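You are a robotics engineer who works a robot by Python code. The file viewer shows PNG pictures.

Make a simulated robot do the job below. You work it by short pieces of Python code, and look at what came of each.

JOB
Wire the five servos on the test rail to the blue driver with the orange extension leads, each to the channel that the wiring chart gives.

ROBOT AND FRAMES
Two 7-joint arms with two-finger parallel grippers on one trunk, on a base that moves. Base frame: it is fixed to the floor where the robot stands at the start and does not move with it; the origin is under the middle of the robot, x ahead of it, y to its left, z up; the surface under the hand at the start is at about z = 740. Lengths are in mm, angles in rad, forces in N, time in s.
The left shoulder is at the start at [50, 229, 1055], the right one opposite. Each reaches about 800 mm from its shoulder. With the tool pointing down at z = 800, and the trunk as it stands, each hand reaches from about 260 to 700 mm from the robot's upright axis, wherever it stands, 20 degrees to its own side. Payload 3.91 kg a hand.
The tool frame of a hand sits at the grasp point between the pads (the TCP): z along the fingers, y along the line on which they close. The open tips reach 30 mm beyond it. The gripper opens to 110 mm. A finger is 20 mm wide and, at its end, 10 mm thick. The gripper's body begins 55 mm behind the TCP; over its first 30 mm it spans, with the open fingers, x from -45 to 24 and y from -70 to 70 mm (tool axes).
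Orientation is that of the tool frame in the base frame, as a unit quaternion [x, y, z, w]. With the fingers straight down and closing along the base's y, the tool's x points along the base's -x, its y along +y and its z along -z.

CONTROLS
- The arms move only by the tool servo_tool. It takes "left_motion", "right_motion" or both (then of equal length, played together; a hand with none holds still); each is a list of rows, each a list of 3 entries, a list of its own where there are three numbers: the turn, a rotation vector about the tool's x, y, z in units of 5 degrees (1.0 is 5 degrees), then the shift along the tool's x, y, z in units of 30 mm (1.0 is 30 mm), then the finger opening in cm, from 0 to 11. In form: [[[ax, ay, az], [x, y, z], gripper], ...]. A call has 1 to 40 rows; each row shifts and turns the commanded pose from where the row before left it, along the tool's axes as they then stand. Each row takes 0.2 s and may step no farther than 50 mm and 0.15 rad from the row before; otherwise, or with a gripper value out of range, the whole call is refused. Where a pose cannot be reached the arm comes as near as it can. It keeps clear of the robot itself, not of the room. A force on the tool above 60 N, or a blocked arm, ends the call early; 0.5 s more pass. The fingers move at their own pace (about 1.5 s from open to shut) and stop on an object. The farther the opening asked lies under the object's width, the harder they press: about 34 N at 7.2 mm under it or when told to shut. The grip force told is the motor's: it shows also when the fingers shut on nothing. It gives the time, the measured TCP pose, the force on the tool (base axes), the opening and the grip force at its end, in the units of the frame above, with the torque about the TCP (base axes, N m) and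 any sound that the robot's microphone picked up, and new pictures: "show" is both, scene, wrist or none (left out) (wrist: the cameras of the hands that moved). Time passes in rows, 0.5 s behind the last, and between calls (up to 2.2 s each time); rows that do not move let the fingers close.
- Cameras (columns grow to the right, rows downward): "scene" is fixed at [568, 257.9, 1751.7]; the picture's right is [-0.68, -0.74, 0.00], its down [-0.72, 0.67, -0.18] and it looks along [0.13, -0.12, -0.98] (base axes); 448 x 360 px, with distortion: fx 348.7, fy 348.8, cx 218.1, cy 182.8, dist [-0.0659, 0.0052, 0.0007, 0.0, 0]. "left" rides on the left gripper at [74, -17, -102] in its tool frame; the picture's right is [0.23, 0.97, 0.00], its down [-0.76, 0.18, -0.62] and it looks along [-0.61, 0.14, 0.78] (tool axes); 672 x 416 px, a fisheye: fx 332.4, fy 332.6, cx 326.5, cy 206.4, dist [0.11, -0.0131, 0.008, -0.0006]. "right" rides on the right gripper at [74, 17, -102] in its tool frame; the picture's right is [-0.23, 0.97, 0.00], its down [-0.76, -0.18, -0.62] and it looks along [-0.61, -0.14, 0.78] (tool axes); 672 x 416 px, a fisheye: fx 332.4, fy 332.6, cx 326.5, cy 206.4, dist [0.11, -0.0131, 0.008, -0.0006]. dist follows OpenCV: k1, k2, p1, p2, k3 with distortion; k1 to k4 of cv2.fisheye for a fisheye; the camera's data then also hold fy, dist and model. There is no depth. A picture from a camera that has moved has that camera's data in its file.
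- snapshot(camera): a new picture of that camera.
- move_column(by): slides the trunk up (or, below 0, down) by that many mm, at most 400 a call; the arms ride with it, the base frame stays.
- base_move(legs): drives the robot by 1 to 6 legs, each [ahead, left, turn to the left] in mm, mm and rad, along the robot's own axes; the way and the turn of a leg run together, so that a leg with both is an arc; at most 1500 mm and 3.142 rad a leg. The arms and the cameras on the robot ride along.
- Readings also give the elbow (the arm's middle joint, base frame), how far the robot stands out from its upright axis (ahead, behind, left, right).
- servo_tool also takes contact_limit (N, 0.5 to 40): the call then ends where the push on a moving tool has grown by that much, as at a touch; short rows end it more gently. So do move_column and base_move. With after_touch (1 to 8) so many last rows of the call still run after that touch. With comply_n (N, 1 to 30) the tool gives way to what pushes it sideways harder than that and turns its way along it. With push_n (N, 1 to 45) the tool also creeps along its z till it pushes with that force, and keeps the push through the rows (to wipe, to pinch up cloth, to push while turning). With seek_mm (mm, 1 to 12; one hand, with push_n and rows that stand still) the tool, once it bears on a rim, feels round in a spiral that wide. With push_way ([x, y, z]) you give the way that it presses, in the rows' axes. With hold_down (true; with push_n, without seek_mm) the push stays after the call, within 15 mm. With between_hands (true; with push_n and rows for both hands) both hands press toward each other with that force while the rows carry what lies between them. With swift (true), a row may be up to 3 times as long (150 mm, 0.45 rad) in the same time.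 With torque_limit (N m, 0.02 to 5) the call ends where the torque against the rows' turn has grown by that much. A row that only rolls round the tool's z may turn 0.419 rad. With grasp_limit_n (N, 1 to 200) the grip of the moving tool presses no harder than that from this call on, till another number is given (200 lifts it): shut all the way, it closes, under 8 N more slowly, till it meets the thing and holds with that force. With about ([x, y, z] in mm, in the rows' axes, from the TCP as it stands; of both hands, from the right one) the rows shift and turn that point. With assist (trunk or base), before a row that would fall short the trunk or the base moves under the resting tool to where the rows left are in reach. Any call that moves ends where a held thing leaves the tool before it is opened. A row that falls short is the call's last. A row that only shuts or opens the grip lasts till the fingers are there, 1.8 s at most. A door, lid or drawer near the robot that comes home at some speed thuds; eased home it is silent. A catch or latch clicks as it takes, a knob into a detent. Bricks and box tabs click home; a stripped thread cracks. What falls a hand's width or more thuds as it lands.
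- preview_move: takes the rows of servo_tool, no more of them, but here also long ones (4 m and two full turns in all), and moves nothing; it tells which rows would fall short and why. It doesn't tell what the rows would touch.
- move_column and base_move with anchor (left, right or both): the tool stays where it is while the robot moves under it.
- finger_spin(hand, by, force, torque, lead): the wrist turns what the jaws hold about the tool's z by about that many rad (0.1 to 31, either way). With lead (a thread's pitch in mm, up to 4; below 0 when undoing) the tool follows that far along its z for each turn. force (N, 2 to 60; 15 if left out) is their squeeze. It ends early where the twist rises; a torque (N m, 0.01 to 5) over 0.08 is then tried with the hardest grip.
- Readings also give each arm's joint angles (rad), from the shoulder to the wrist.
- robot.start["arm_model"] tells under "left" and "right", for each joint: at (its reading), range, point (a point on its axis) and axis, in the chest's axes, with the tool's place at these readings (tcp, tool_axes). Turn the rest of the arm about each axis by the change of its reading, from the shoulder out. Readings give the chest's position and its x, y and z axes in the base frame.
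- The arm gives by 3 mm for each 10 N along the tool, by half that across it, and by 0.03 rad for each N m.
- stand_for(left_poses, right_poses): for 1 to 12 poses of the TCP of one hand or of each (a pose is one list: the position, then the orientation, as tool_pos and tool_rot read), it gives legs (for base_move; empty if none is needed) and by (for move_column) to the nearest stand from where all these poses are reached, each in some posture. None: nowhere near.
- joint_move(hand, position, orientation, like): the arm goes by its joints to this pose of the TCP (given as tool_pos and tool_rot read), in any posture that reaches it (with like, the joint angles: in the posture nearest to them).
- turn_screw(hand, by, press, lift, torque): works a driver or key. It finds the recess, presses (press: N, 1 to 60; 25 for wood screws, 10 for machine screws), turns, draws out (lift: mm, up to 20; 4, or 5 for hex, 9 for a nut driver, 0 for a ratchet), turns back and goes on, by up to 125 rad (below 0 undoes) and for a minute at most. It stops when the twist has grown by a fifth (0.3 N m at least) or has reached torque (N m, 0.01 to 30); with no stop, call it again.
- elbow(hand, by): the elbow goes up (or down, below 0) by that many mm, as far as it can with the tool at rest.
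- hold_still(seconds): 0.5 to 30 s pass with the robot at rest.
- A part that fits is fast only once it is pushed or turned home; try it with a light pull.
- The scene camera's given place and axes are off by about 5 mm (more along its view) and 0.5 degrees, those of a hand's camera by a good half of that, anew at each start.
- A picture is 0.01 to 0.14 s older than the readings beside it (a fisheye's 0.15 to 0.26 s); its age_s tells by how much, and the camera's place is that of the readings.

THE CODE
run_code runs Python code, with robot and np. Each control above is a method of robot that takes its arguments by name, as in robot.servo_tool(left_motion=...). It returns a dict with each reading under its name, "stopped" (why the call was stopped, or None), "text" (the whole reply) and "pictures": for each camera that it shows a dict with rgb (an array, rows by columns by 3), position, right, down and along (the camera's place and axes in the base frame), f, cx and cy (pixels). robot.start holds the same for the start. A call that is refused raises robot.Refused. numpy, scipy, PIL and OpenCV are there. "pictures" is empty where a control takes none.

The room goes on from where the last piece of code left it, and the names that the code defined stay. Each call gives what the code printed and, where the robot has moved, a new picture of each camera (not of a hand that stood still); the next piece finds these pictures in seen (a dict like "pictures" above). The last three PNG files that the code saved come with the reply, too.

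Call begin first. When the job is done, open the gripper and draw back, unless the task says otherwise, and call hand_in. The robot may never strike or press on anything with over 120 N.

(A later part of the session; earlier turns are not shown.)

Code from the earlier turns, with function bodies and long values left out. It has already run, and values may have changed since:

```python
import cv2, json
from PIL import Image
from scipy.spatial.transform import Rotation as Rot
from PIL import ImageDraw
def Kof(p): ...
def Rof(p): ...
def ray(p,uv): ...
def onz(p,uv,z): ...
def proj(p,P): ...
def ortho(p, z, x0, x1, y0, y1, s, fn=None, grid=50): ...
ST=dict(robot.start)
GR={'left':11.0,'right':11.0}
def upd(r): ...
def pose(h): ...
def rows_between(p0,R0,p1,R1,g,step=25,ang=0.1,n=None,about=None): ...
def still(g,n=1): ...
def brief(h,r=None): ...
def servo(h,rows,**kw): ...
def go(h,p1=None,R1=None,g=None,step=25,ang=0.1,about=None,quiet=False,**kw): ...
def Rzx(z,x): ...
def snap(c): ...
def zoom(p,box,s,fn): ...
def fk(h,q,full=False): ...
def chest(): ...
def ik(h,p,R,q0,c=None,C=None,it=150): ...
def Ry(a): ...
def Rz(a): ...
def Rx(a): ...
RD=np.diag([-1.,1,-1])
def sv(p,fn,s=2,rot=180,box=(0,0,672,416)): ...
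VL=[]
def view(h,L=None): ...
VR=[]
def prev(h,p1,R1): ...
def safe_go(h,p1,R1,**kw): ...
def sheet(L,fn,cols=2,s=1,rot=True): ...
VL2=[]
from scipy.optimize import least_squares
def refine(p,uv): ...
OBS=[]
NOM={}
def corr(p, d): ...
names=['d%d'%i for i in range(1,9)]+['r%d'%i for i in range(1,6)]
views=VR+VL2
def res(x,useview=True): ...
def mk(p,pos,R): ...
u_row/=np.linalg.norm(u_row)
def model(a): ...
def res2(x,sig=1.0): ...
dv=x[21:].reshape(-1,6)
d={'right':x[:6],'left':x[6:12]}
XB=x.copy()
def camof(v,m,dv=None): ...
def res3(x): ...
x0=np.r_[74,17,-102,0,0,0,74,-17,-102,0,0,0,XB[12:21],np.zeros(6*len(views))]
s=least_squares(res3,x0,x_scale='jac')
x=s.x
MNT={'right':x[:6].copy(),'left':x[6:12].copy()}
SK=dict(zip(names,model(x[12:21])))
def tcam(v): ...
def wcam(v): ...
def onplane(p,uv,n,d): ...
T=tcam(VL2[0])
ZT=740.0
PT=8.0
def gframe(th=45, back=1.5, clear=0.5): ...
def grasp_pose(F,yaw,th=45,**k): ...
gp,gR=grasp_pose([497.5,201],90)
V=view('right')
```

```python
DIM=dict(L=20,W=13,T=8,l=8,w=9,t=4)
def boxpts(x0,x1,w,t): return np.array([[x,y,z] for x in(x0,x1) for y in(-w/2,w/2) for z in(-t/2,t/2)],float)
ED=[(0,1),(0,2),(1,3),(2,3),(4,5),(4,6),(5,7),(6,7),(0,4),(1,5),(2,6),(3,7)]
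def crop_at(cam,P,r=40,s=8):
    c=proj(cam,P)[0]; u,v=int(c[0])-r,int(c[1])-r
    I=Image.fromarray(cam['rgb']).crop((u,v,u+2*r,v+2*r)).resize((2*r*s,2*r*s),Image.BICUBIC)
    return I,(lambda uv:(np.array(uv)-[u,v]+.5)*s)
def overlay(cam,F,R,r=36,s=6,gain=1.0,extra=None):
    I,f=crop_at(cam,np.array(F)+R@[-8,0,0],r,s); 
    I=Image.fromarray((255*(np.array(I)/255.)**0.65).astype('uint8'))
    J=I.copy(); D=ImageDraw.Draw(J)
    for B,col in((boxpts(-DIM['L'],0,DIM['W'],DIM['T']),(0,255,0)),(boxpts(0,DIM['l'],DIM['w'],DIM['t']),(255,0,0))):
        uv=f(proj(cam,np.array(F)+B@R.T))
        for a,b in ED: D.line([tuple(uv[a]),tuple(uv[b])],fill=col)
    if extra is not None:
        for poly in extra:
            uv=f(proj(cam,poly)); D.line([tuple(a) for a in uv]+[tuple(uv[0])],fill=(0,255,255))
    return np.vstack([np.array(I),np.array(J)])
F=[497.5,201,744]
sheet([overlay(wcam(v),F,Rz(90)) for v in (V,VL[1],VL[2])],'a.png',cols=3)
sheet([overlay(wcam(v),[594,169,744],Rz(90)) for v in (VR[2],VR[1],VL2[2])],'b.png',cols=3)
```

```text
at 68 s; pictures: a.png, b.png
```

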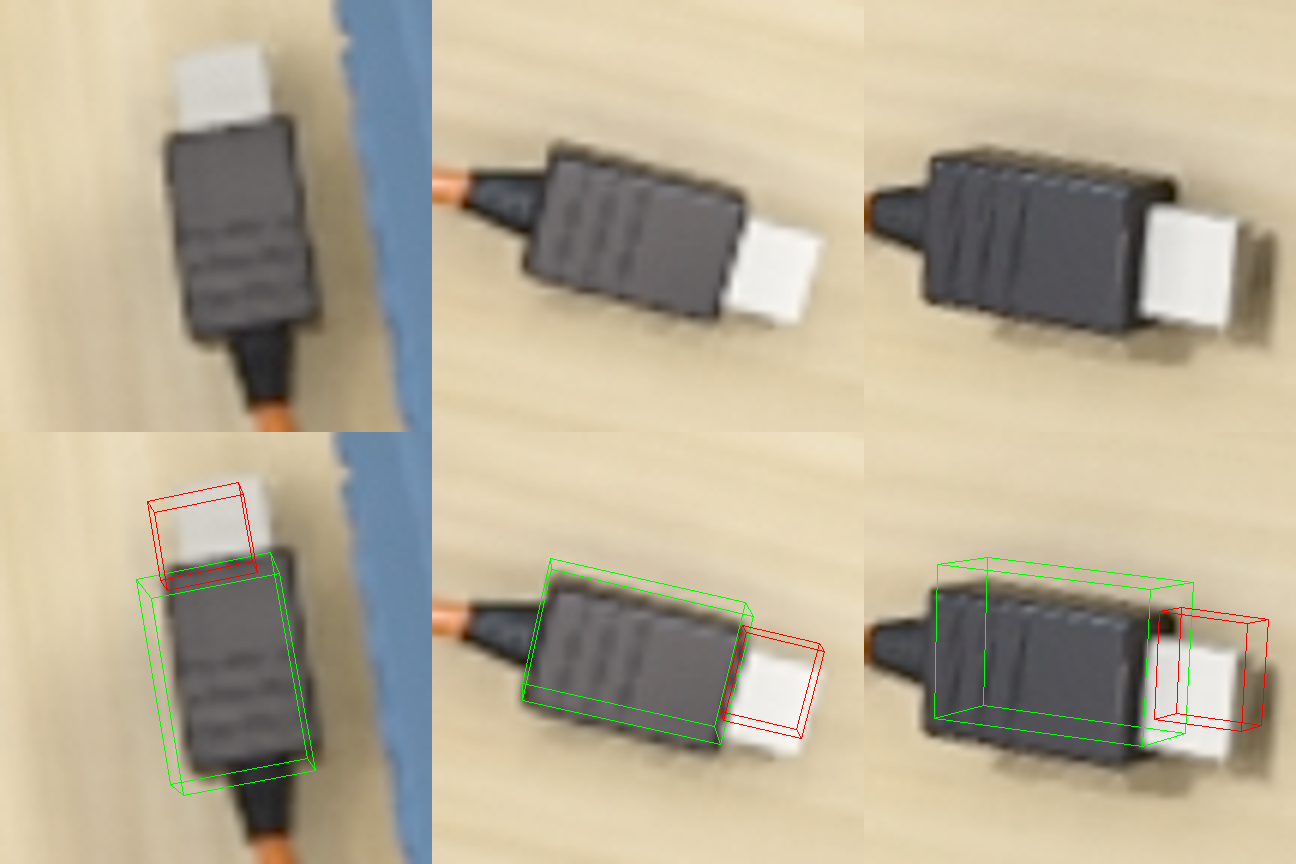

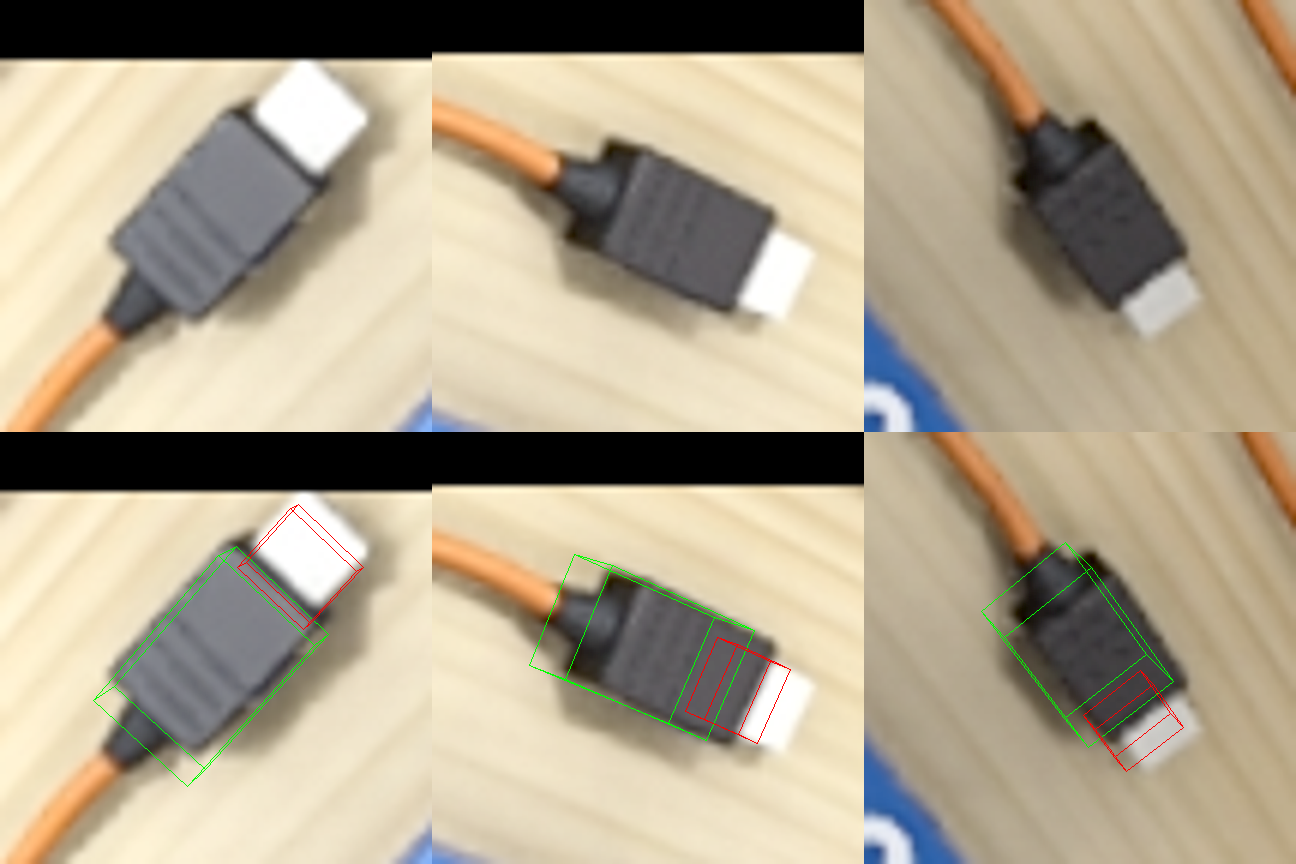

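```python
def sdist(hull,G):
    # signed distance (inside positive) of the points G to a convex polygon
    a=hull;b=np.roll(hull,-1,0);e=b-a;n=np.c_[-e[:,1],e[:,0]]/np.linalg.norm(e,axis=1)[:,None]
    if np.mean(np.sum((hull.mean(0)-a)*n,1))<0:n=-n
    return (G@n.T-np.sum(a*n,1)).min(1)
def cover(cam,P,G,s=0.45):
    uv=proj(cam,P); idx=cv2.convexHull(uv.astype(np.float32),returnPoints=False).ravel()
    return 1/(1+np.exp(-np.clip(sdist(uv[idx],G)/s,-30,30)))
def render(cam,F,R,G,d=None):
    d=d or DIM; F=np.array(F,float); W=lambda B:F+B@R.T
    body=cover(cam,W(boxpts(-d['L'],0,d['W'],d['T'])),G)
    an=np.linspace(0,2*np.pi,9)[:-1]
    rel=cover(cam,W(np.r_[np.c_[np.full(8,-d['L']),3.1*np.cos(an),3.1*np.sin(an)],np.c_[np.full(8,-d['L']-7),2*np.cos(an),2*np.sin(an)]]),G)
    tip=cover(cam,W(boxpts(0,d['l'],d['w'],d['t'])),G)
    front=(R.T@(np.array(cam['position'])-F))[0]>0
    dark=np.maximum(body,rel)
    if front: dark=dark*(1-tip)
    else: tip=tip*(1-dark)
    return dark,tip
def patch(cam,F,R,r=34):
    c=proj(cam,np.array(F)+R@[-8,0,0])[0]; u,v=np.meshgrid(np.arange(int(c[0])-r,int(c[0])+r),np.arange(int(c[1])-r,int(c[1])+r))
    ok=(u>=0)&(u<672)&(v>=0)&(v<416); u=u[ok];v=v[ok]; I=cam['rgb'][v,u].astype(float)
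    bg=np.percentile(I[:,0],65)
    dark=np.clip((0.75*bg-I[:,0])/(0.35*bg),0,1)
    sat=(I[:,0]-I[:,2])/np.maximum(I[:,0],1); sb=np.median(sat)
    white=np.clip((0.75*sb-sat)/(0.5*sb),0,1)*(1-dark)
    blue=(I[:,2]>I[:,0]+25)
    return np.c_[u,v].astype(float),dark,white,~blue
items=[(wcam(v),[499.5,201,744]) for v in (V,VL[1],VL[2])]+[(wcam(v),[594,171,744]) for v in (VR[2],VR[1],VL2[2])]
pt=[patch(c,F,Rz(90)) for c,F in items]
keys=['L','W','T','l','w','t']
def rr(x):
    d=dict(zip(keys,x[:6])); out=[]
    for i,((c,F),(G,dk,wh,ok)) in enumerate(zip(items,pt)):
        q=x[7+3*i:10+3*i]; a,b=render(c,[F[0]+q[0],F[1]+q[1],740+d['T']/2],Rz(90+q[2]),G,d)
        out+= [(a-dk)*ok,0.6*(b-wh)*ok]
    return np.concatenate(out)
s=least_squares(rr,np.r_[20,13,8,8,9,4,0,np.zeros(18)],diff_step=None,x_scale=1.0); x=s.x
print(x[:6]); print(x[7:].reshape(-1,3))
DIM=dict(zip(keys,x[:6]))
sheet([overlay(c,[F[0]+q[0],F[1]+q[1],740+DIM['T']/2],Rz(90+q[2]),s=3) for (c,F),q in zip(items,x[7:].reshape(-1,3))],'a.png',cols=6)
```

```text
[20.83 14.1   5.99  7.21  8.52  4.08]
[[ 0.39  1.05 -0.94]
 [ 0.12  0.6  -2.12]
 [ 0.82 -1.48 -1.92]
 [ 0.07  0.53 -0.73]
 [ 0.12  2.85  3.29]
 [-1.51  1.01  2.62]]
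at 68 s; pictures: a.png
```

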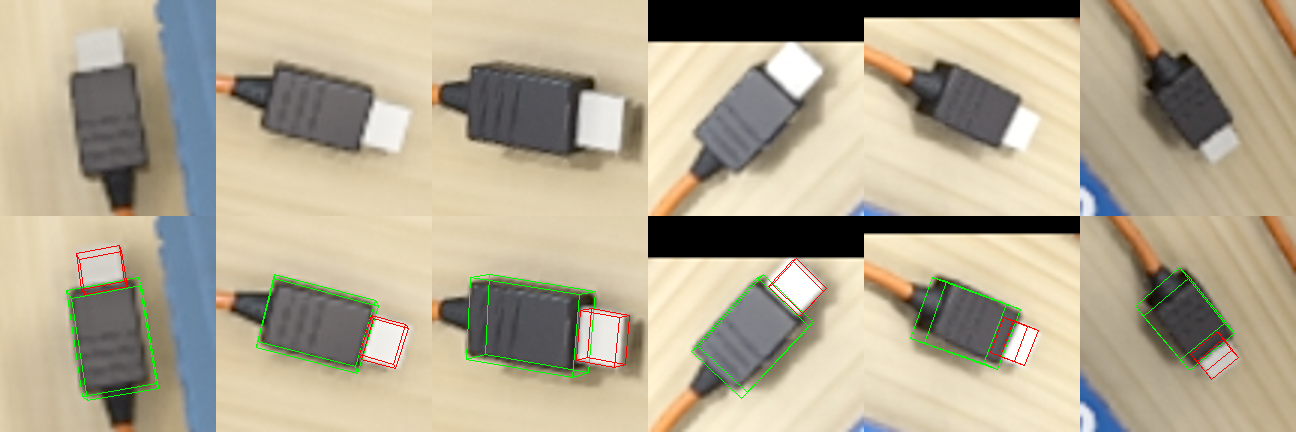

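```python
def patch(cam,F,R,r=34):
    c=proj(cam,np.array(F)+R@[-8,0,0])[0]; u,v=np.meshgrid(np.arange(int(c[0])-r,int(c[0])+r),np.arange(int(c[1])-r,int(c[1])+r))
    ok=(u>=0)&(u<672)&(v>=0)&(v<416); u=u[ok];v=v[ok]; I=cam['rgb'][v,u].astype(float)
    bg=np.percentile(I[:,0],65)
    dark=np.clip((0.66*bg-I[:,0])/(0.18*bg),0,1)
    sat=(I[:,0]-I[:,2])/np.maximum(I[:,0],1); sb=np.median(sat)
    white=np.clip((0.75*sb-sat)/(0.5*sb),0,1)*(1-dark)
    blue=(I[:,2]>I[:,0]+25)
    return np.c_[u,v].astype(float),dark,white,~blue
pt=[patch(c,F,Rz(90)) for c,F in items]
def rr(x):
    d=dict(zip(keys,x[:6])); out=[]
    for i,((c,F),(G,dk,wh,ok)) in enumerate(zip(items,pt)):
        q=x[7+3*(i//3):10+3*(i//3)]; e=x[13+2*i:15+2*i]; a,b=render(c,[F[0]+q[0]+e[0],F[1]+q[1]+e[1],744+x[6]],Rz(90+q[2]),G,d)
        out+= [(a-dk)*ok,0.6*(b-wh)*ok,e*0.5]
    return np.concatenate(out)
s=least_squares(rr,np.r_[20,13,8,8,9,4,0,np.zeros(18)]); x=s.x
print(x[:7]); print(x[7:13],x[13:].reshape(-1,2))
DIM=dict(zip(keys,x[:6]))
sheet([overlay(c,np.array(F)+[*(x[7+3*(i//3):9+3*(i//3)]+x[13+2*i:15+2*i]),x[6]],Rz(90+x[9+3*(i//3)]),s=3) for i,(c,F) in enumerate(items)],'a.png',cols=6)
gp,gR=grasp_pose([499.7,202],89)
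go('right',gp+[0,0,10],gR)
r=go('right',gp+[0,0,-3],gR,step=1.0,contact_limit=2.5); print(r['text'][:600])
p,R=pose('right'); print('corner',p+R@[-10,0,30])
```

```text
[20.53 13.89  5.91  7.1   8.44  4.24  1.18]
[ 0.23  0.13 -1.75 -0.21  0.59  1.3 ] [[ 0.44  0.3 ]
 [-0.6   0.16]
 [ 0.16 -0.46]
 [ 0.14  0.46]
 [ 0.76  0.69]
 [-0.9  -1.16]]
right t 68.6 p [498.9 170.2 777.3] z [ 0.01  0.7  -0.71] x [0.01 0.71 0.7 ] F [-0.2, -0.3, 0.5] w 31.6 0.1 q [1.452, 0.4, -1.899, 1.71, -1.431, 0.466, -0.417] stop None
   err [-0.28 -2.02 -1.48] [-0.21 -0.   -0.05]
STOPPED stopped in row 12 (right hand): the force on the tool changed by as much as was asked; the commanded pose now lies on the row's line, as far along as the tool got
right t 71.7 p [500.  172.3 767.9] z [ 0.02  0.71 -0.71] x [0.02 0.71 0.71] F [-0.2, 0.6, -0.4] w 31.6 0.1 q [1.435, 0.393, -1.908, 1.696, -1.454, 0.442, -0.41] stop stopped in row 12 (right hand): the force on the tool changed by as much as was asked; the commanded pose now lies on the row's line, as far along as the tool got
   err [0.82 0.08 2.12] [ 0.08 -0.25 -0.51]
time_s: 71.7
left_tool_pos: [517.8, 418.0, 978.3]
left_tool_rot: [-0.003, 1.0, -0.001, 0.003]
left_force: [-0.2, 0.5, -0.9]
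left_torque: [-0.02, -0.02, 0.01]
left_grip_width: 110.2
left_finger_force: 0.1
left_joint angles: [1.813, 1.094, -1.536, 1.791, -1.407, 1.784, -2.419]
left_elbow: [283.8, 594.1, 1098.3]
right_tool_pos: [500.0, 172.3, 767.9]
right_tool_rot: [0.661, 0.645, 0.276, -0.266]
right_force: [-0.2, 0.6, -0.4]
right_torque: [0.01, -0.04, -0.01]
right_grip_width: 31.6
right_finger_force: 0.1
right_joint angles: [1.435, 0.393, -1.908, 1.696, -1.454, 0.442, -0.41]
right_elbow: [418.3,
corner [500.5  186.47 739.64]
at 72 s; pictures: scene, right, a.png
```

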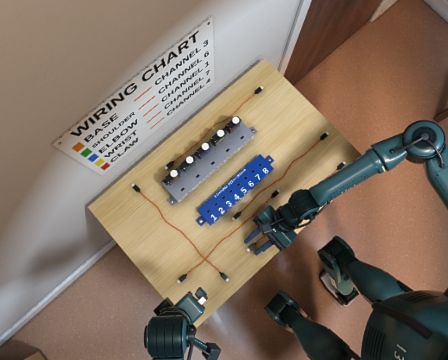

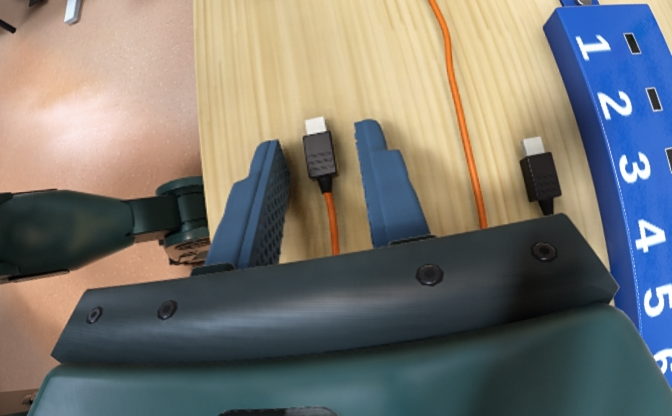

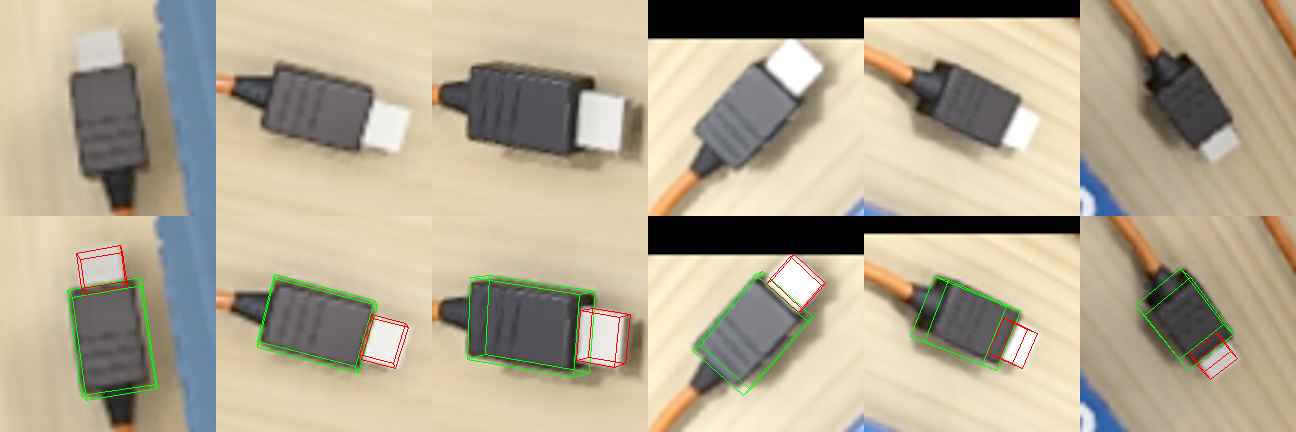

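```python
DIM=dict(L=20,W=13.2,T=7.5,l=7.5,w=8.6,t=3.4)
def nudge(h,d,rv=None,n=1,g=None,**kw):
    # shift in base axes from the commanded pose
    p,R=pose(h); 
    if g is not None: GR[h]=g
    R1=R if rv is None else Rot.from_rotvec(np.radians(rv)).as_matrix()@R
    return servo(h,rows_between(p,R,p+np.array(d,float),R1,GR[h],n=n),**kw)
def grip(h,g,**kw):
    GR[h]=g; r=servo(h,still(g,1),**kw); return r
V0=view('right')
nudge('right',[0,0,0.5])
r=grip('right',0); servo('right',still(0,3)); brief('right')
V1=view('right')
gpl,gRl=gframe()
def plug_in_tool(th=45,dz=1.0,**k):
    p,R=gframe(th,**k); return R.T@(np.array([0,0,dz])-p),R.T
Ft,Rt=plug_in_tool(); print(Ft)
sheet([overlay(tcam(v),Ft,Rt,r=40,s=6) for v in (V0,V1)],'a.png',cols=2)
```

```text
right t 73.9 p [500.7 172.5 770. ] z [ 0.02  0.71 -0.71] x [0.01 0.71 0.71] F [0.6, 0.9, 2.1] w 11.7 34.4 q [1.435, 0.393, -1.908, 1.698, -1.454, 0.442, -0.408] stop None
[ 4.24  0.   37.88]
at 74 s; pictures: scene, right, a.png
```

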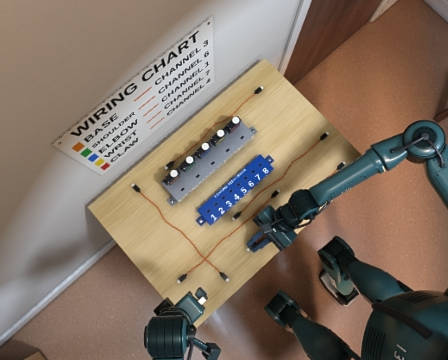

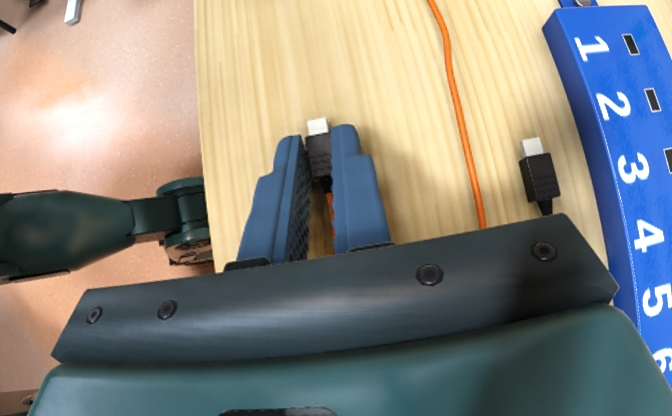

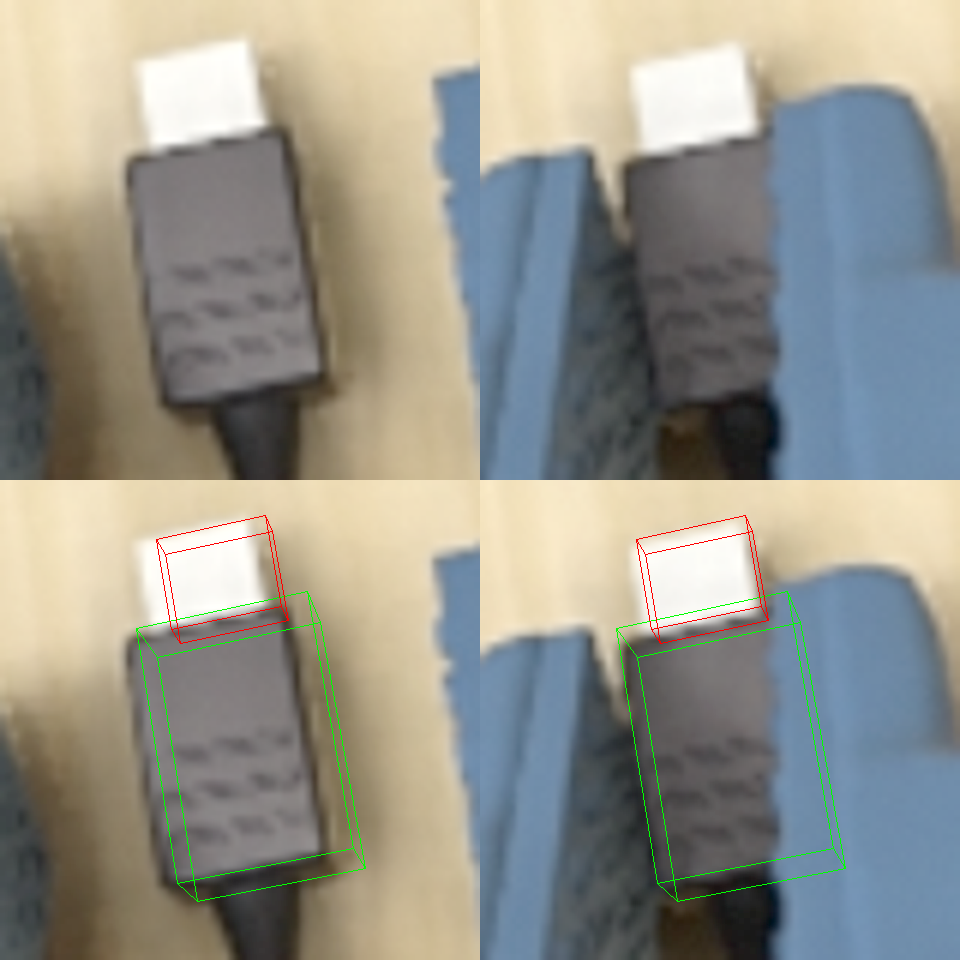

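```python
YAW=-1.32
WINS=Rz(YAW)@np.array([[0,0,-1.],[0,-1,0],[-1,0,0]]); print(np.linalg.det(WINS))
def ins_pose(S,h,Ft,Rt):
    # tool pose that puts the body's front face h above the socket S
    R=WINS@Rt.T; return np.array(S)+[0,0,h]-R@Ft,R
p,R=pose('right')
go('right',p+[0,-5,30],R,step=8)
go('right',[540,80,860],R,step=15)
A=snap('scene'); B=view('right')
ip,iR=ins_pose(SK['r4'],60,Ft,Rt); print(ip,iR)
safe_go('right',[600,30,880],iR,step=15,ang=0.08)
C=snap('scene')
def sc(L,fn,s=3,box=(90,50,380,330)):
    sheet([x['rgb'][box[1]:box[3],box[0]:box[2]] for x in L],fn,cols=len(L),s=s)
sc([A,C],'a.png',2.4)
```

```text
1.0
right t 75.7 p [500.7 165.3 798.5] z [ 0.02  0.71 -0.71] x [0.01 0.71 0.71] F [-0.3, -0.1, -0.7] w 11.7 34.4 q [1.491, 0.429, -1.88, 1.754, -1.431, 0.485, -0.384] stop None
   err [ 0.  -2.2 -1.5] [-0.07  0.16  0.24]
right t 77.8 p [539.3  80.4 859.3] z [ 0.02  0.71 -0.71] x [0.02 0.71 0.71] F [-0.5, -0.7, 0.2] w 11.7 33.2 q [1.517, 0.675, -1.71, 1.763, -1.171, 0.73, -0.696] stop None
   err [-0.7  0.4 -0.7] [-0.07  0.08  0.03]
[726.77  50.89 859.83] [[-0.71  0.02  0.71]
 [ 0.02  1.   -0.02]
 [-0.71  0.   -0.71]]
right t 84.2 p [601.   30.8 879.4] z [ 0.71 -0.02 -0.71] x [-0.71  0.02 -0.71] F [-0.7, 0.1, 0.4] w 11.7 34.3 q [1.963, 0.354, -2.157, 1.943, -2.244, 1.122, -1.255] stop None
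   err [ 1.   0.8 -0.6] [ 0.06 -0.03 -0.02]
at 84 s; pictures: scene, right, a.png
```

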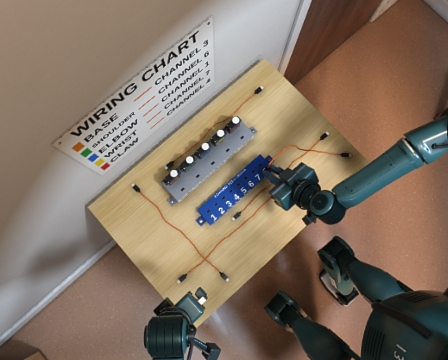

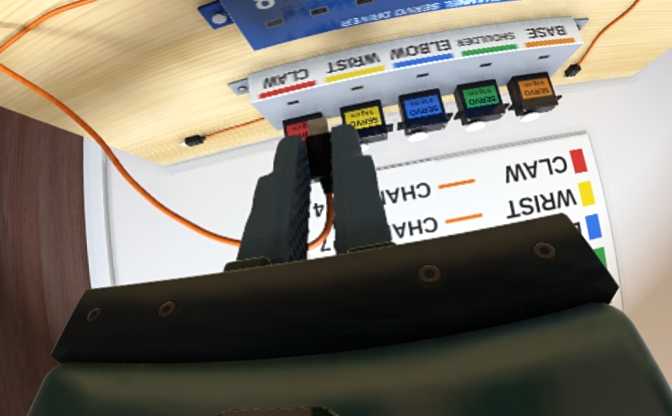

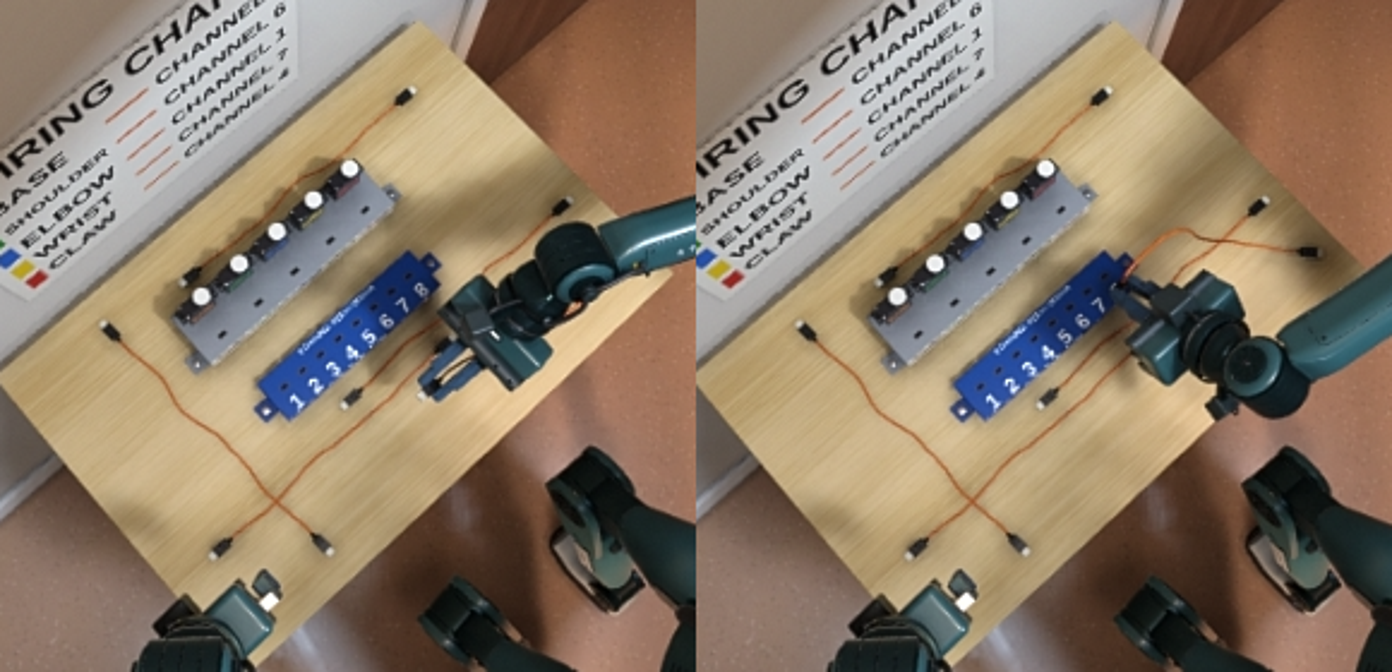

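```python
def where(h,p,R,P):
    m=MNT[h]; c=mk(VL2[0],np.array(p)+R@m[:3],R@NOM[h][1]@Rot.from_rotvec(m[3:]).as_matrix()); return proj(c,P)[0],np.linalg.norm(c['position']-P),(P-c['position'])/np.linalg.norm(c['position']-P)
pr,Rr=pose('right'); Pw=pr+Rr@Ft; print(Pw)
Rl=Rx(-35)@Ry(15)@RD
pl=np.array([640,190,820.])
print(Rl[:,2],where('left',pl,Rl,Pw))
safe_go('left',[600,330,900],Rl,g=0.5)
safe_go('left',pl,Rl)
A=view('left');B=view('right'); pr,Rr=pose('right')
def fingers(p,R,w):
    return [np.array([p+R@[x,s*(w/2+t),z] for x,z in((-10,-10),(-10,30),(10,30),(10,-10))]) for s in(-1,1) for t in(0,)]
sheet([overlay(wcam(A),pr+Rr@Ft,Rr@Rt,r=50,s=5,extra=fingers(pr,Rr,13.2)),overlay(tcam(B),Ft,Rt,r=50,s=5,extra=fingers(np.zeros(3),np.eye(3),13.2))],'a.png')
```

```text
[624.79  30.27 849.63]
[-0.26 -0.55 -0.79] (array([75.65, 82.05]), np.float64(226.7872159567497), array([ 0.13, -0.93, -0.33]))
left t 86.4 p [600.2 328.4 899.6] z [-0.26 -0.56 -0.79] x [-0.97  0.15  0.21] F [-1.0, 0.1, -0.2] w 5.0 0.0 q [1.478, 0.768, -1.44, 1.162, -0.995, 1.628, -2.805] stop None
   err [ 0.2 -1.6 -0.4] [-0.34  0.05 -0.06]
left t 88.2 p [640.7 191.1 816.4] z [-0.26 -0.55 -0.79] x [-0.97  0.15  0.21] F [0.8, 0.5, -1.0] w 5.0 0.1 q [1.375, 0.372, -1.492, 0.874, -1.056, 1.443, -2.803] stop None
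   err [ 0.7  1.1 -3.6] [ 0.23 -0.09 -0.09]
at 89 s; pictures: scene, left, a.png
```

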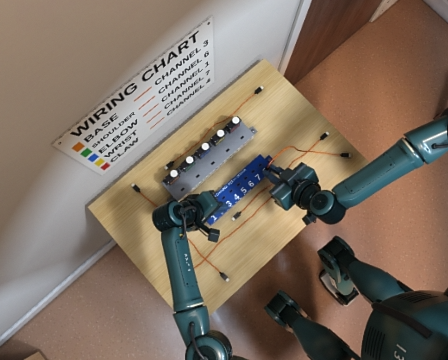

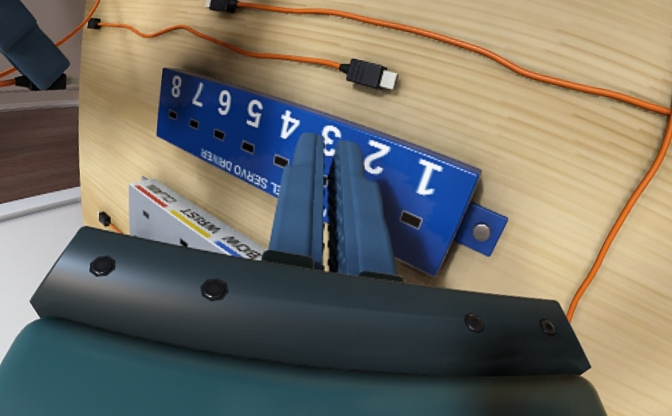

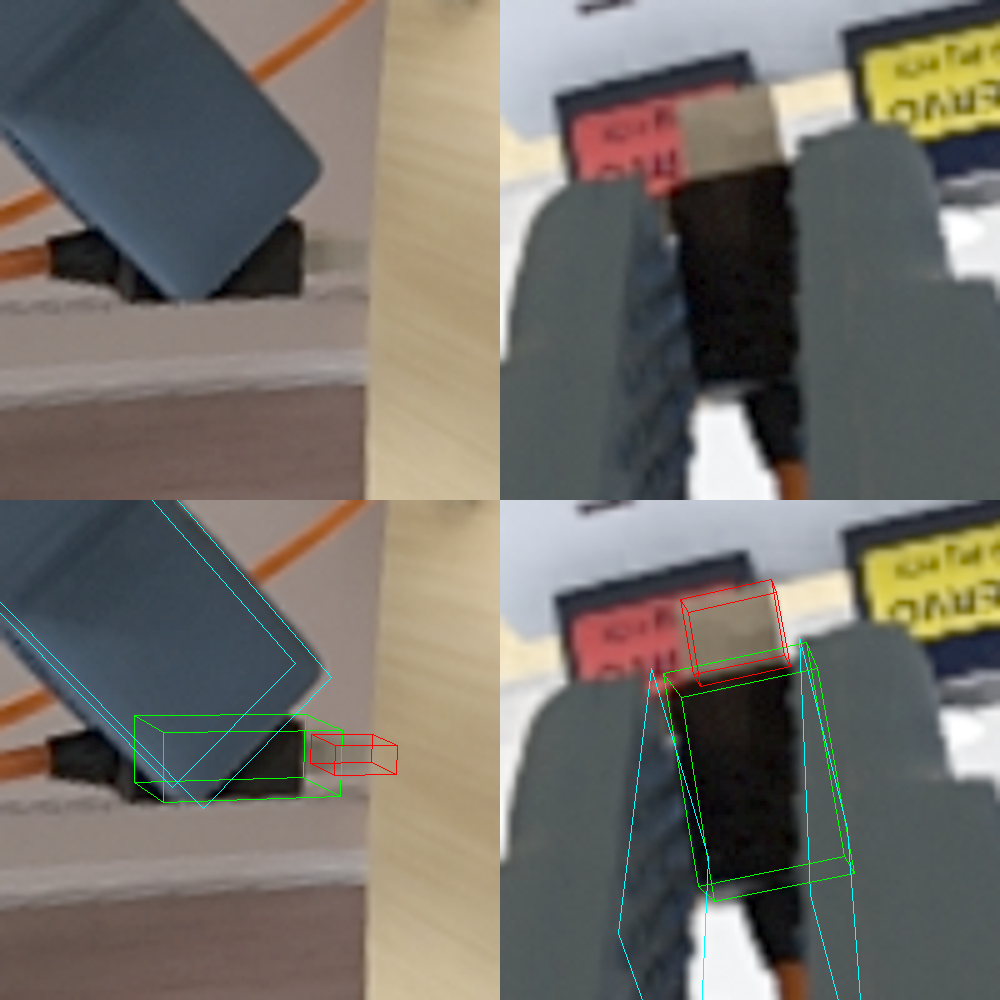

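```python
def find_sockets(cam,ks=None,maxd=6,verbose=True):
    out={}
    for k in (ks or names):
        uv=proj(cam,SK[k])[0]
        if not(8<uv[0]<664 and 6<uv[1]<410): continue
        c=proj(cam,SK[k]+np.array([[a,b,0] for a,b in((-2.4,-4.8),(-2.4,4.8),(2.4,4.8),(2.4,-4.8))])); ar0=cv2.contourArea(c.astype(np.float32))
        g=cv2.GaussianBlur(cam['rgb'].max(2).astype(np.float32),(0,0),1.0); u,v=int(round(uv[0])),int(round(uv[1]))
        w=g[max(v-maxd,0):v+maxd+1,u-maxd:u+maxd+1]; iy,ix=np.unravel_index(np.argmin(w),w.shape)
        r,ar=refine(cam,(u-maxd+ix,max(v-maxd,0)+iy))
        ok=0.6<ar/ar0<1.6 and np.linalg.norm(r-uv)<maxd+3
        if verbose: print(k,uv,r-uv,round(ar/ar0,2),ok)
        if ok: out[k]=r
    return out
def pnp(v,obs,sp=1.0,sr=0.002):
    h=v['hand']; P=np.array([SK[k] for k in obs]); U=np.array(list(obs.values()))
    f=lambda d:np.r_[((proj(camof(v,MNT[h],d),P)-U)/0.2).ravel(),d[:3]/sp,d[3:]/sr]
    s=least_squares(f,np.zeros(6),loss='soft_l1',x_scale=[1,1,1,.003,.003,.003]); d=s.x
    print('pnp',d[:3],np.degrees(d[3:]),'rms',np.sqrt(np.mean(f(d)[:-6]**2))*.2)
    return d
o=find_sockets(wcam(A),['d1','d4','d5','d6','d7','d8','r5'],maxd=8); d=pnp(A,o,2)
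print(A['position'],wcam(A)['position'],camof(A,MNT['left'],d)['position'])
o=find_sockets(wcam(B)); d2=pnp(B,o,2)
print(B['position'],wcam(B)['position'],camof(B,MNT['right'],d2)['position'])
c,C=chest()
for h in('left','right'): print(h,c+C@fk(h,ST[h+'_joint angles'])[0],pose(h)[0])
```

```text
d1 [411.19 218.93] [-1.28  0.72] 0.89 True
d4 [281.48 160.65] [-1.26  0.64] 0.92 True
d5 [248.18 146.03] [-1.01  0.93] 0.95 True
d6 [219.35 133.49] [-1.04  0.98] 0.92 True
d7 [194.45 122.75] [-1.12  0.93] 0.94 True
d8 [172.92 113.53] [-0.92  0.99] 0.94 True
r5 [146.05 213.33] [-0.8   1.05] 1.08 True
pnp [-0.47  0.42 -0.46] [ 0.03  0.04 -0.12] rms 0.08512658963703854
[595.5 245.4 921.7] [596.14 243.41 921.72] [595.85 243.86 921.33]
d7 [317.54  10.38] [ 1.23 -1.74] 0.94 True
d8 [272.64  22.27] [ 1.99 -1.99] 0.89 True
r1 [543.64  56.27] [-0.7  -1.17] 1.07 True
r2 [485.2  64.2] [ 0.2  -1.47] 1.08 True
r3 [421.71  74.73] [ 0.72 -1.76] 0.94 True
r4 [355.95  87.7 ] [ 1.09 -1.93] 1.09 True
r5 [291.37 102.45] [ 1.4  -2.15] 1.07 True
pnp [-1.62 -0.8   2.41] [-0.11  0.   -0.06] rms 0.18071557474857539
[478.4  50.5 902.1] [480.25  51.21 901.33] [478.64  50.57 903.71]
left [641.44 191.49 817.82] [641.7 191.7 817.6]
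right [600.69  30.88 880.9 ] [601.1  30.7 879.3]
at 89 s; pictures: none, as the robot has not moved
```

```python
def true_tool(v,d): return v['tool'][0]+d[:3],Rot.from_rotvec(d[3:]).as_matrix()@v['tool'][1]
pr,Rr=true_tool(B,d2); CA=camof(A,MNT['left'],d)
ims=[]
for dn,dp in((0,0),(-0.7,-0.5)):
    F2=Ft+Rt@[dp,0,dn]
    ims.append(overlay(CA,pr+Rr@F2,Rr@Rt,r=40,s=8,extra=fingers(pr,Rr,13.2)))
sheet(ims,'a.png')
```

```text
at 89 s; pictures: a.png
```

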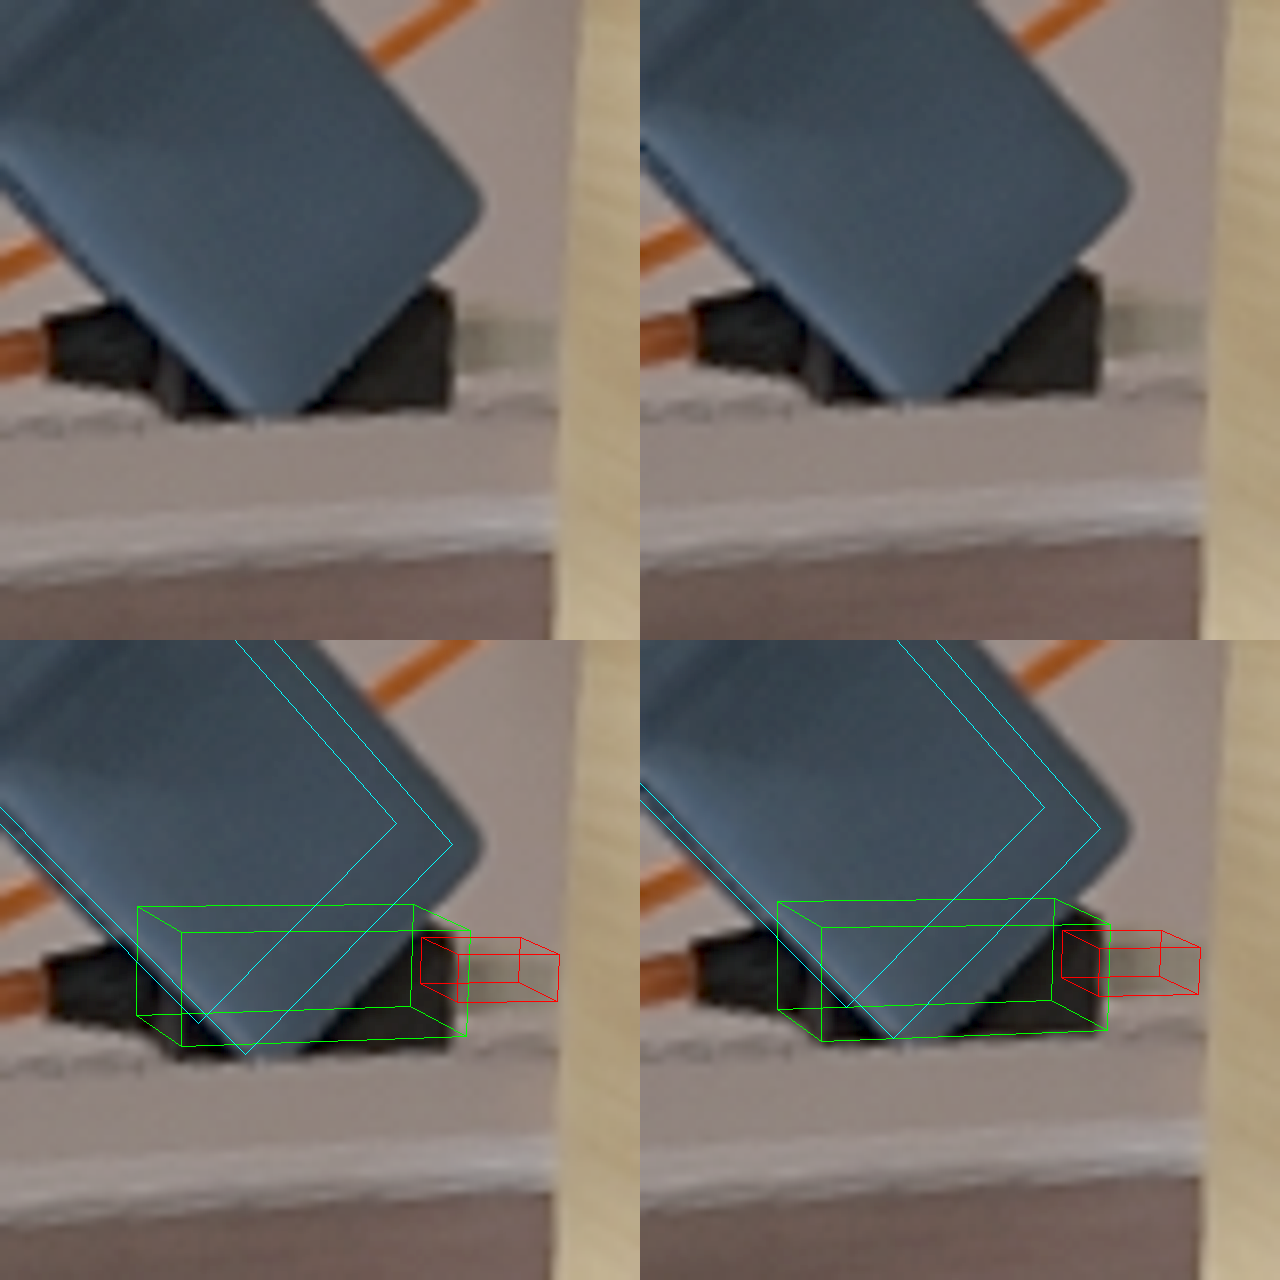

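```python
Ft=Ft+Rt@[-0.7,0,-0.9]
Rl=Rx(-35)@RD; pl=np.array([705,215,840.]); print(where('left',pl,Rl,SK['r4']))
safe_go('left',pl,Rl)
ip,iR=ins_pose(SK['r4'],40,Ft,Rt); safe_go('right',ip,iR,step=12)
ip,iR=ins_pose(SK['r4'],15,Ft,Rt); safe_go('right',ip,iR,step=6)
def sockpoly(S): return np.array(S)+np.array([[a,b,0] for a,b in((-2.4,-4.8),(-2.4,4.8),(2.4,4.8),(2.4,-4.8))])@Rz(YAW).T
def state(h,key,Ft,Rt,ks=None,other=None,oks=None,verbose=False):
    B=view(h); o=find_sockets(wcam(B),ks,verbose=verbose); d=pnp(B,o,1.2); p,R=true_tool(B,d)
    F=p+R@Ft; W=R@Rt; tip=F+W@[DIM['l'],0,0]
    rv=np.degrees(Rot.from_matrix(WINS@W.T).as_rotvec())
    print(list(o),'tip-socket',tip-SK[key],'turn needed',rv)
    ims=[overlay(camof(B,MNT[h],d),F+W@[8,0,0]*0,W,r=45,s=6,extra=[sockpoly(SK[key])])]
    if other:
        A=view(other); o=find_sockets(wcam(A),oks,verbose=verbose); da=pnp(A,o,1.2); print(list(o))
        ims.append(overlay(camof(A,MNT[other],da),F,W,r=45,s=6,extra=[sockpoly(SK[key])]))
    sheet(ims,'a.png',cols=len(ims))
    return tip-SK[key],rv
e,rv=state('right','r4',Ft,Rt,other='left',verbose=True)
```

```text
(array([201.06, 107.64]), np.float64(289.1455711885312), array([ 0.41, -0.72, -0.56]))
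left t 90.3 p [705.4 213.9 842.1] z [ 0.   -0.57 -0.82] x [-1. -0.  0.] F [0.0, 0.9, 0.3] w 5.0 0.2 q [1.424, 0.372, -1.463, 0.782, -1.133, 1.295, -2.829] stop None
   err [ 0.4 -1.1  2.1] [0.34 0.07 0.22]
right t 93.1 p [725.7  52.3 840.4] z [ 0.71 -0.01 -0.71] x [-0.71  0.02 -0.71] F [-0.3, 0.0, 1.0] w 11.7 34.2 q [1.766, 0.164, -2.169, 1.33, -2.138, 0.869, -1.55] stop None
   err [-0.17  1.39  1.27] [ 0.21 -0.03 -0.08]
right t 94.5 p [724.6  50.8 813.9] z [ 0.7  -0.02 -0.71] x [-0.71  0.01 -0.7 ] F [-0.6, -0.2, -0.8] w 11.7 34.1 q [1.714, 0.15, -2.187, 1.302, -2.18, 0.852, -1.524] stop None
   err [-1.27 -0.11 -0.23] [-0.3   0.34 -0.05]
r1 [640.53  58.31] [-8.96  7.59] 5.6 False
r2 [550.26  67.07] [ 3.1  -1.75] 0.86 True
r3 [438.35  83.11] [ 3.55 -2.26] 1.0 True
r4 [316.9 106.8] [ 3.18 -2.54] 0.99 True
r5 [206.25 133.95] [ 3.1  -2.69] 0.85 True
pnp [ 0.12 -1.77  0.84] [-0.1  -0.   -0.05] rms 0.11958268815594789
['r2', 'r3', 'r4', 'r5'] tip-socket [-1.17 -2.3   8.48] turn needed [ 0.36 -0.33  0.2 ]
d1 [438.4   61.24] [-1.95  1.16] 1.06 True
d2 [389.55  40.03] [-1.94  1.24] 1.0 True
d3 [345.19  22.62] [-1.91  1.24] 1.01 True
d4 [305.76   8.56] [-1.82  1.25] 0.99 True
r1 [387.54 223.09] [1.95 3.75] 0.35 False
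r2 [313.29 175.96] [-0.58  6.3 ] 1.2 True
r3 [251.45 137.22] [-1.8   1.03] 1.07 True
r4 [202.18 106.72] [-3.34  0.35] 0.49 False
r5 [163.52  83.01] [ -6.74 -11.66] 1.75 False
pnp [-0.78  0.34 -1.01] [ 0.03  0.02 -0.06] rms 1.4614831121718541
['d1', 'd2', 'd3', 'd4', 'r2', 'r3']
at 96 s; pictures: scene, right, left, a.png
```

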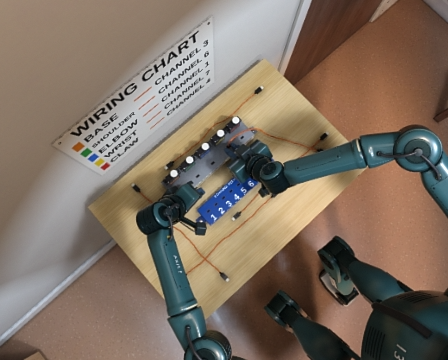

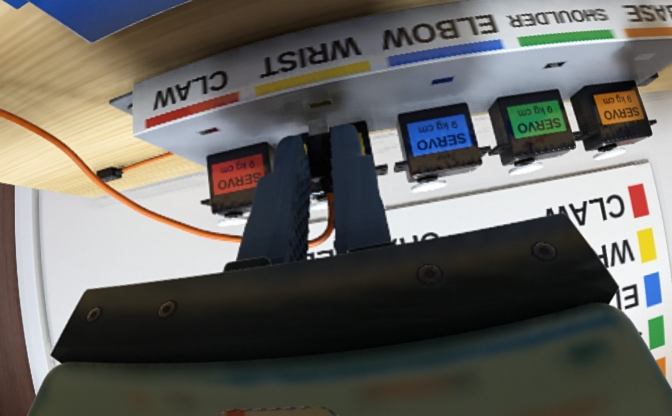

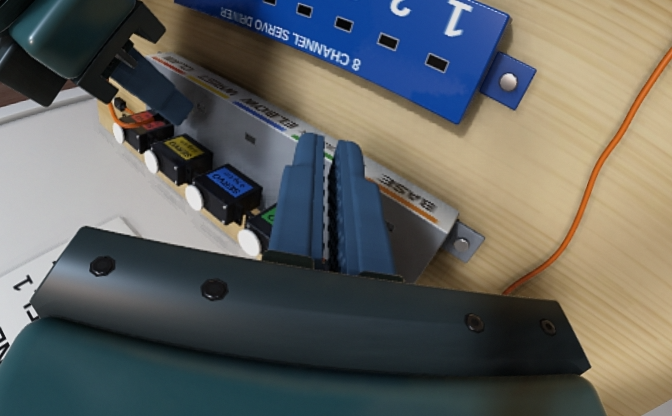

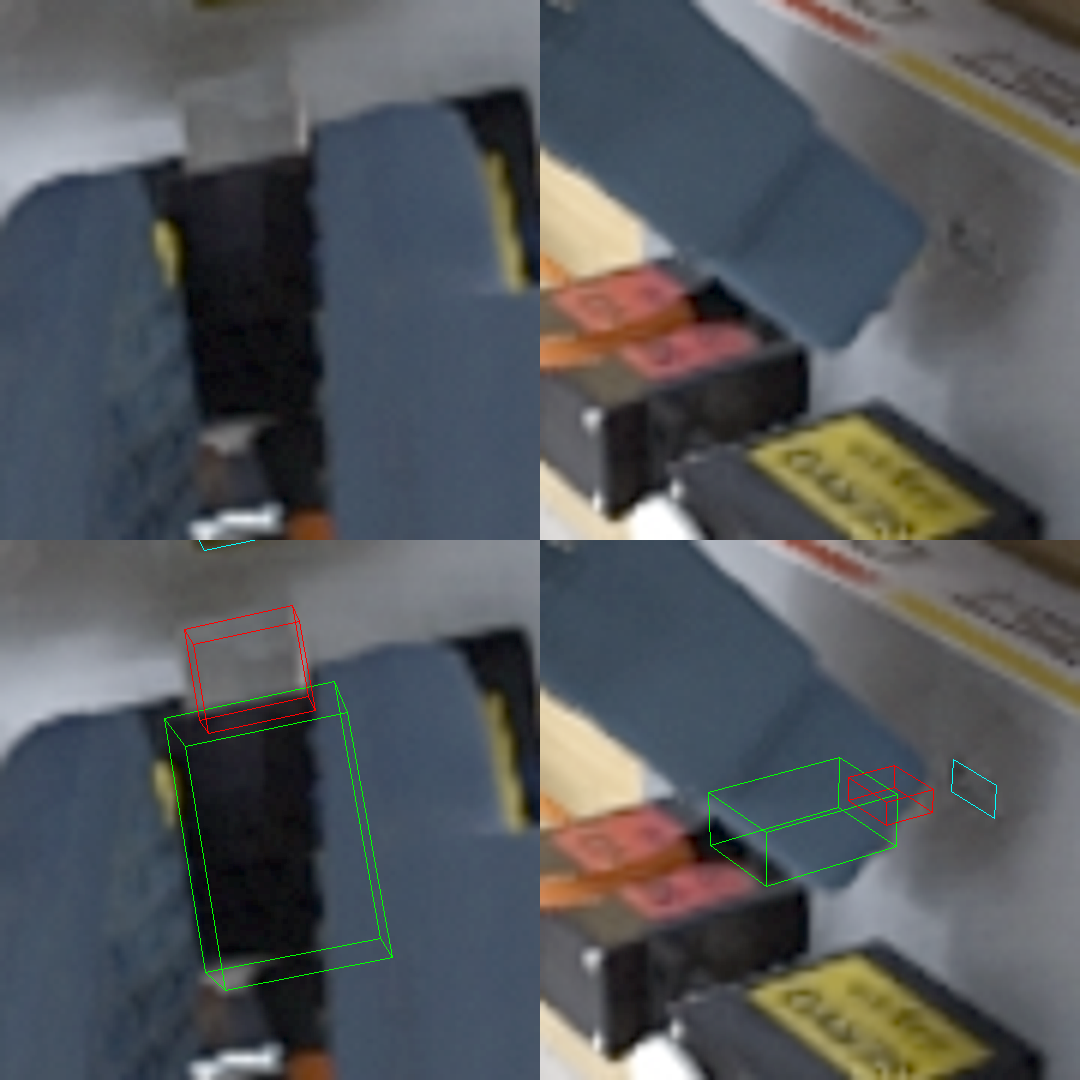

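```python
Ft=Ft+[0,-0.25,0]
def fix(h,e,rv,Ft,hgt):
    p,R=pose(h); dR=Rot.from_rotvec(np.radians(rv)).as_matrix(); tipv=R@Ft+[0,0,-DIM['l']]
    d=-np.array(e)+[0,0,hgt]+tipv-dR@tipv
    nudge(h,d,rv,n=max(2,int(np.linalg.norm(d)/4)+1))
fix('right',e+[0,-0.25,0],rv,Ft,3.5)
e,rv=state('right','r4',Ft,Rt,ks=['r2','r3','r4','r5'],verbose=True); brief('right')
```

```text
r2 [549.76  74.2 ] [ 3.54 -0.99] 0.87 True
r3 [436.79  91.17] [ 1.73 -1.12] 0.83 True
r4 [313.58 115.63] [ 3.23 -1.66] 0.92 True
r5 [201.36 143.2 ] [ 2.86 -1.92] 0.84 True
pnp [ 0.09 -1.47  0.41] [-0.17 -0.   -0.15] rms 0.6009965463399854
['r2', 'r3', 'r4', 'r5'] tip-socket [ 0.46 -0.35  3.25] turn needed [ 0.03 -0.08 -0.23]
right t 96.8 p [726.3  52.2 809.5] z [ 0.71 -0.01 -0.71] x [-0.71  0.01 -0.71] F [0.6, 0.1, -0.4] w 11.7 33.1 q [1.702, 0.148, -2.189, 1.29, -2.201, 0.836, -1.515] stop None
at 97 s; pictures: scene, right, a.png
```

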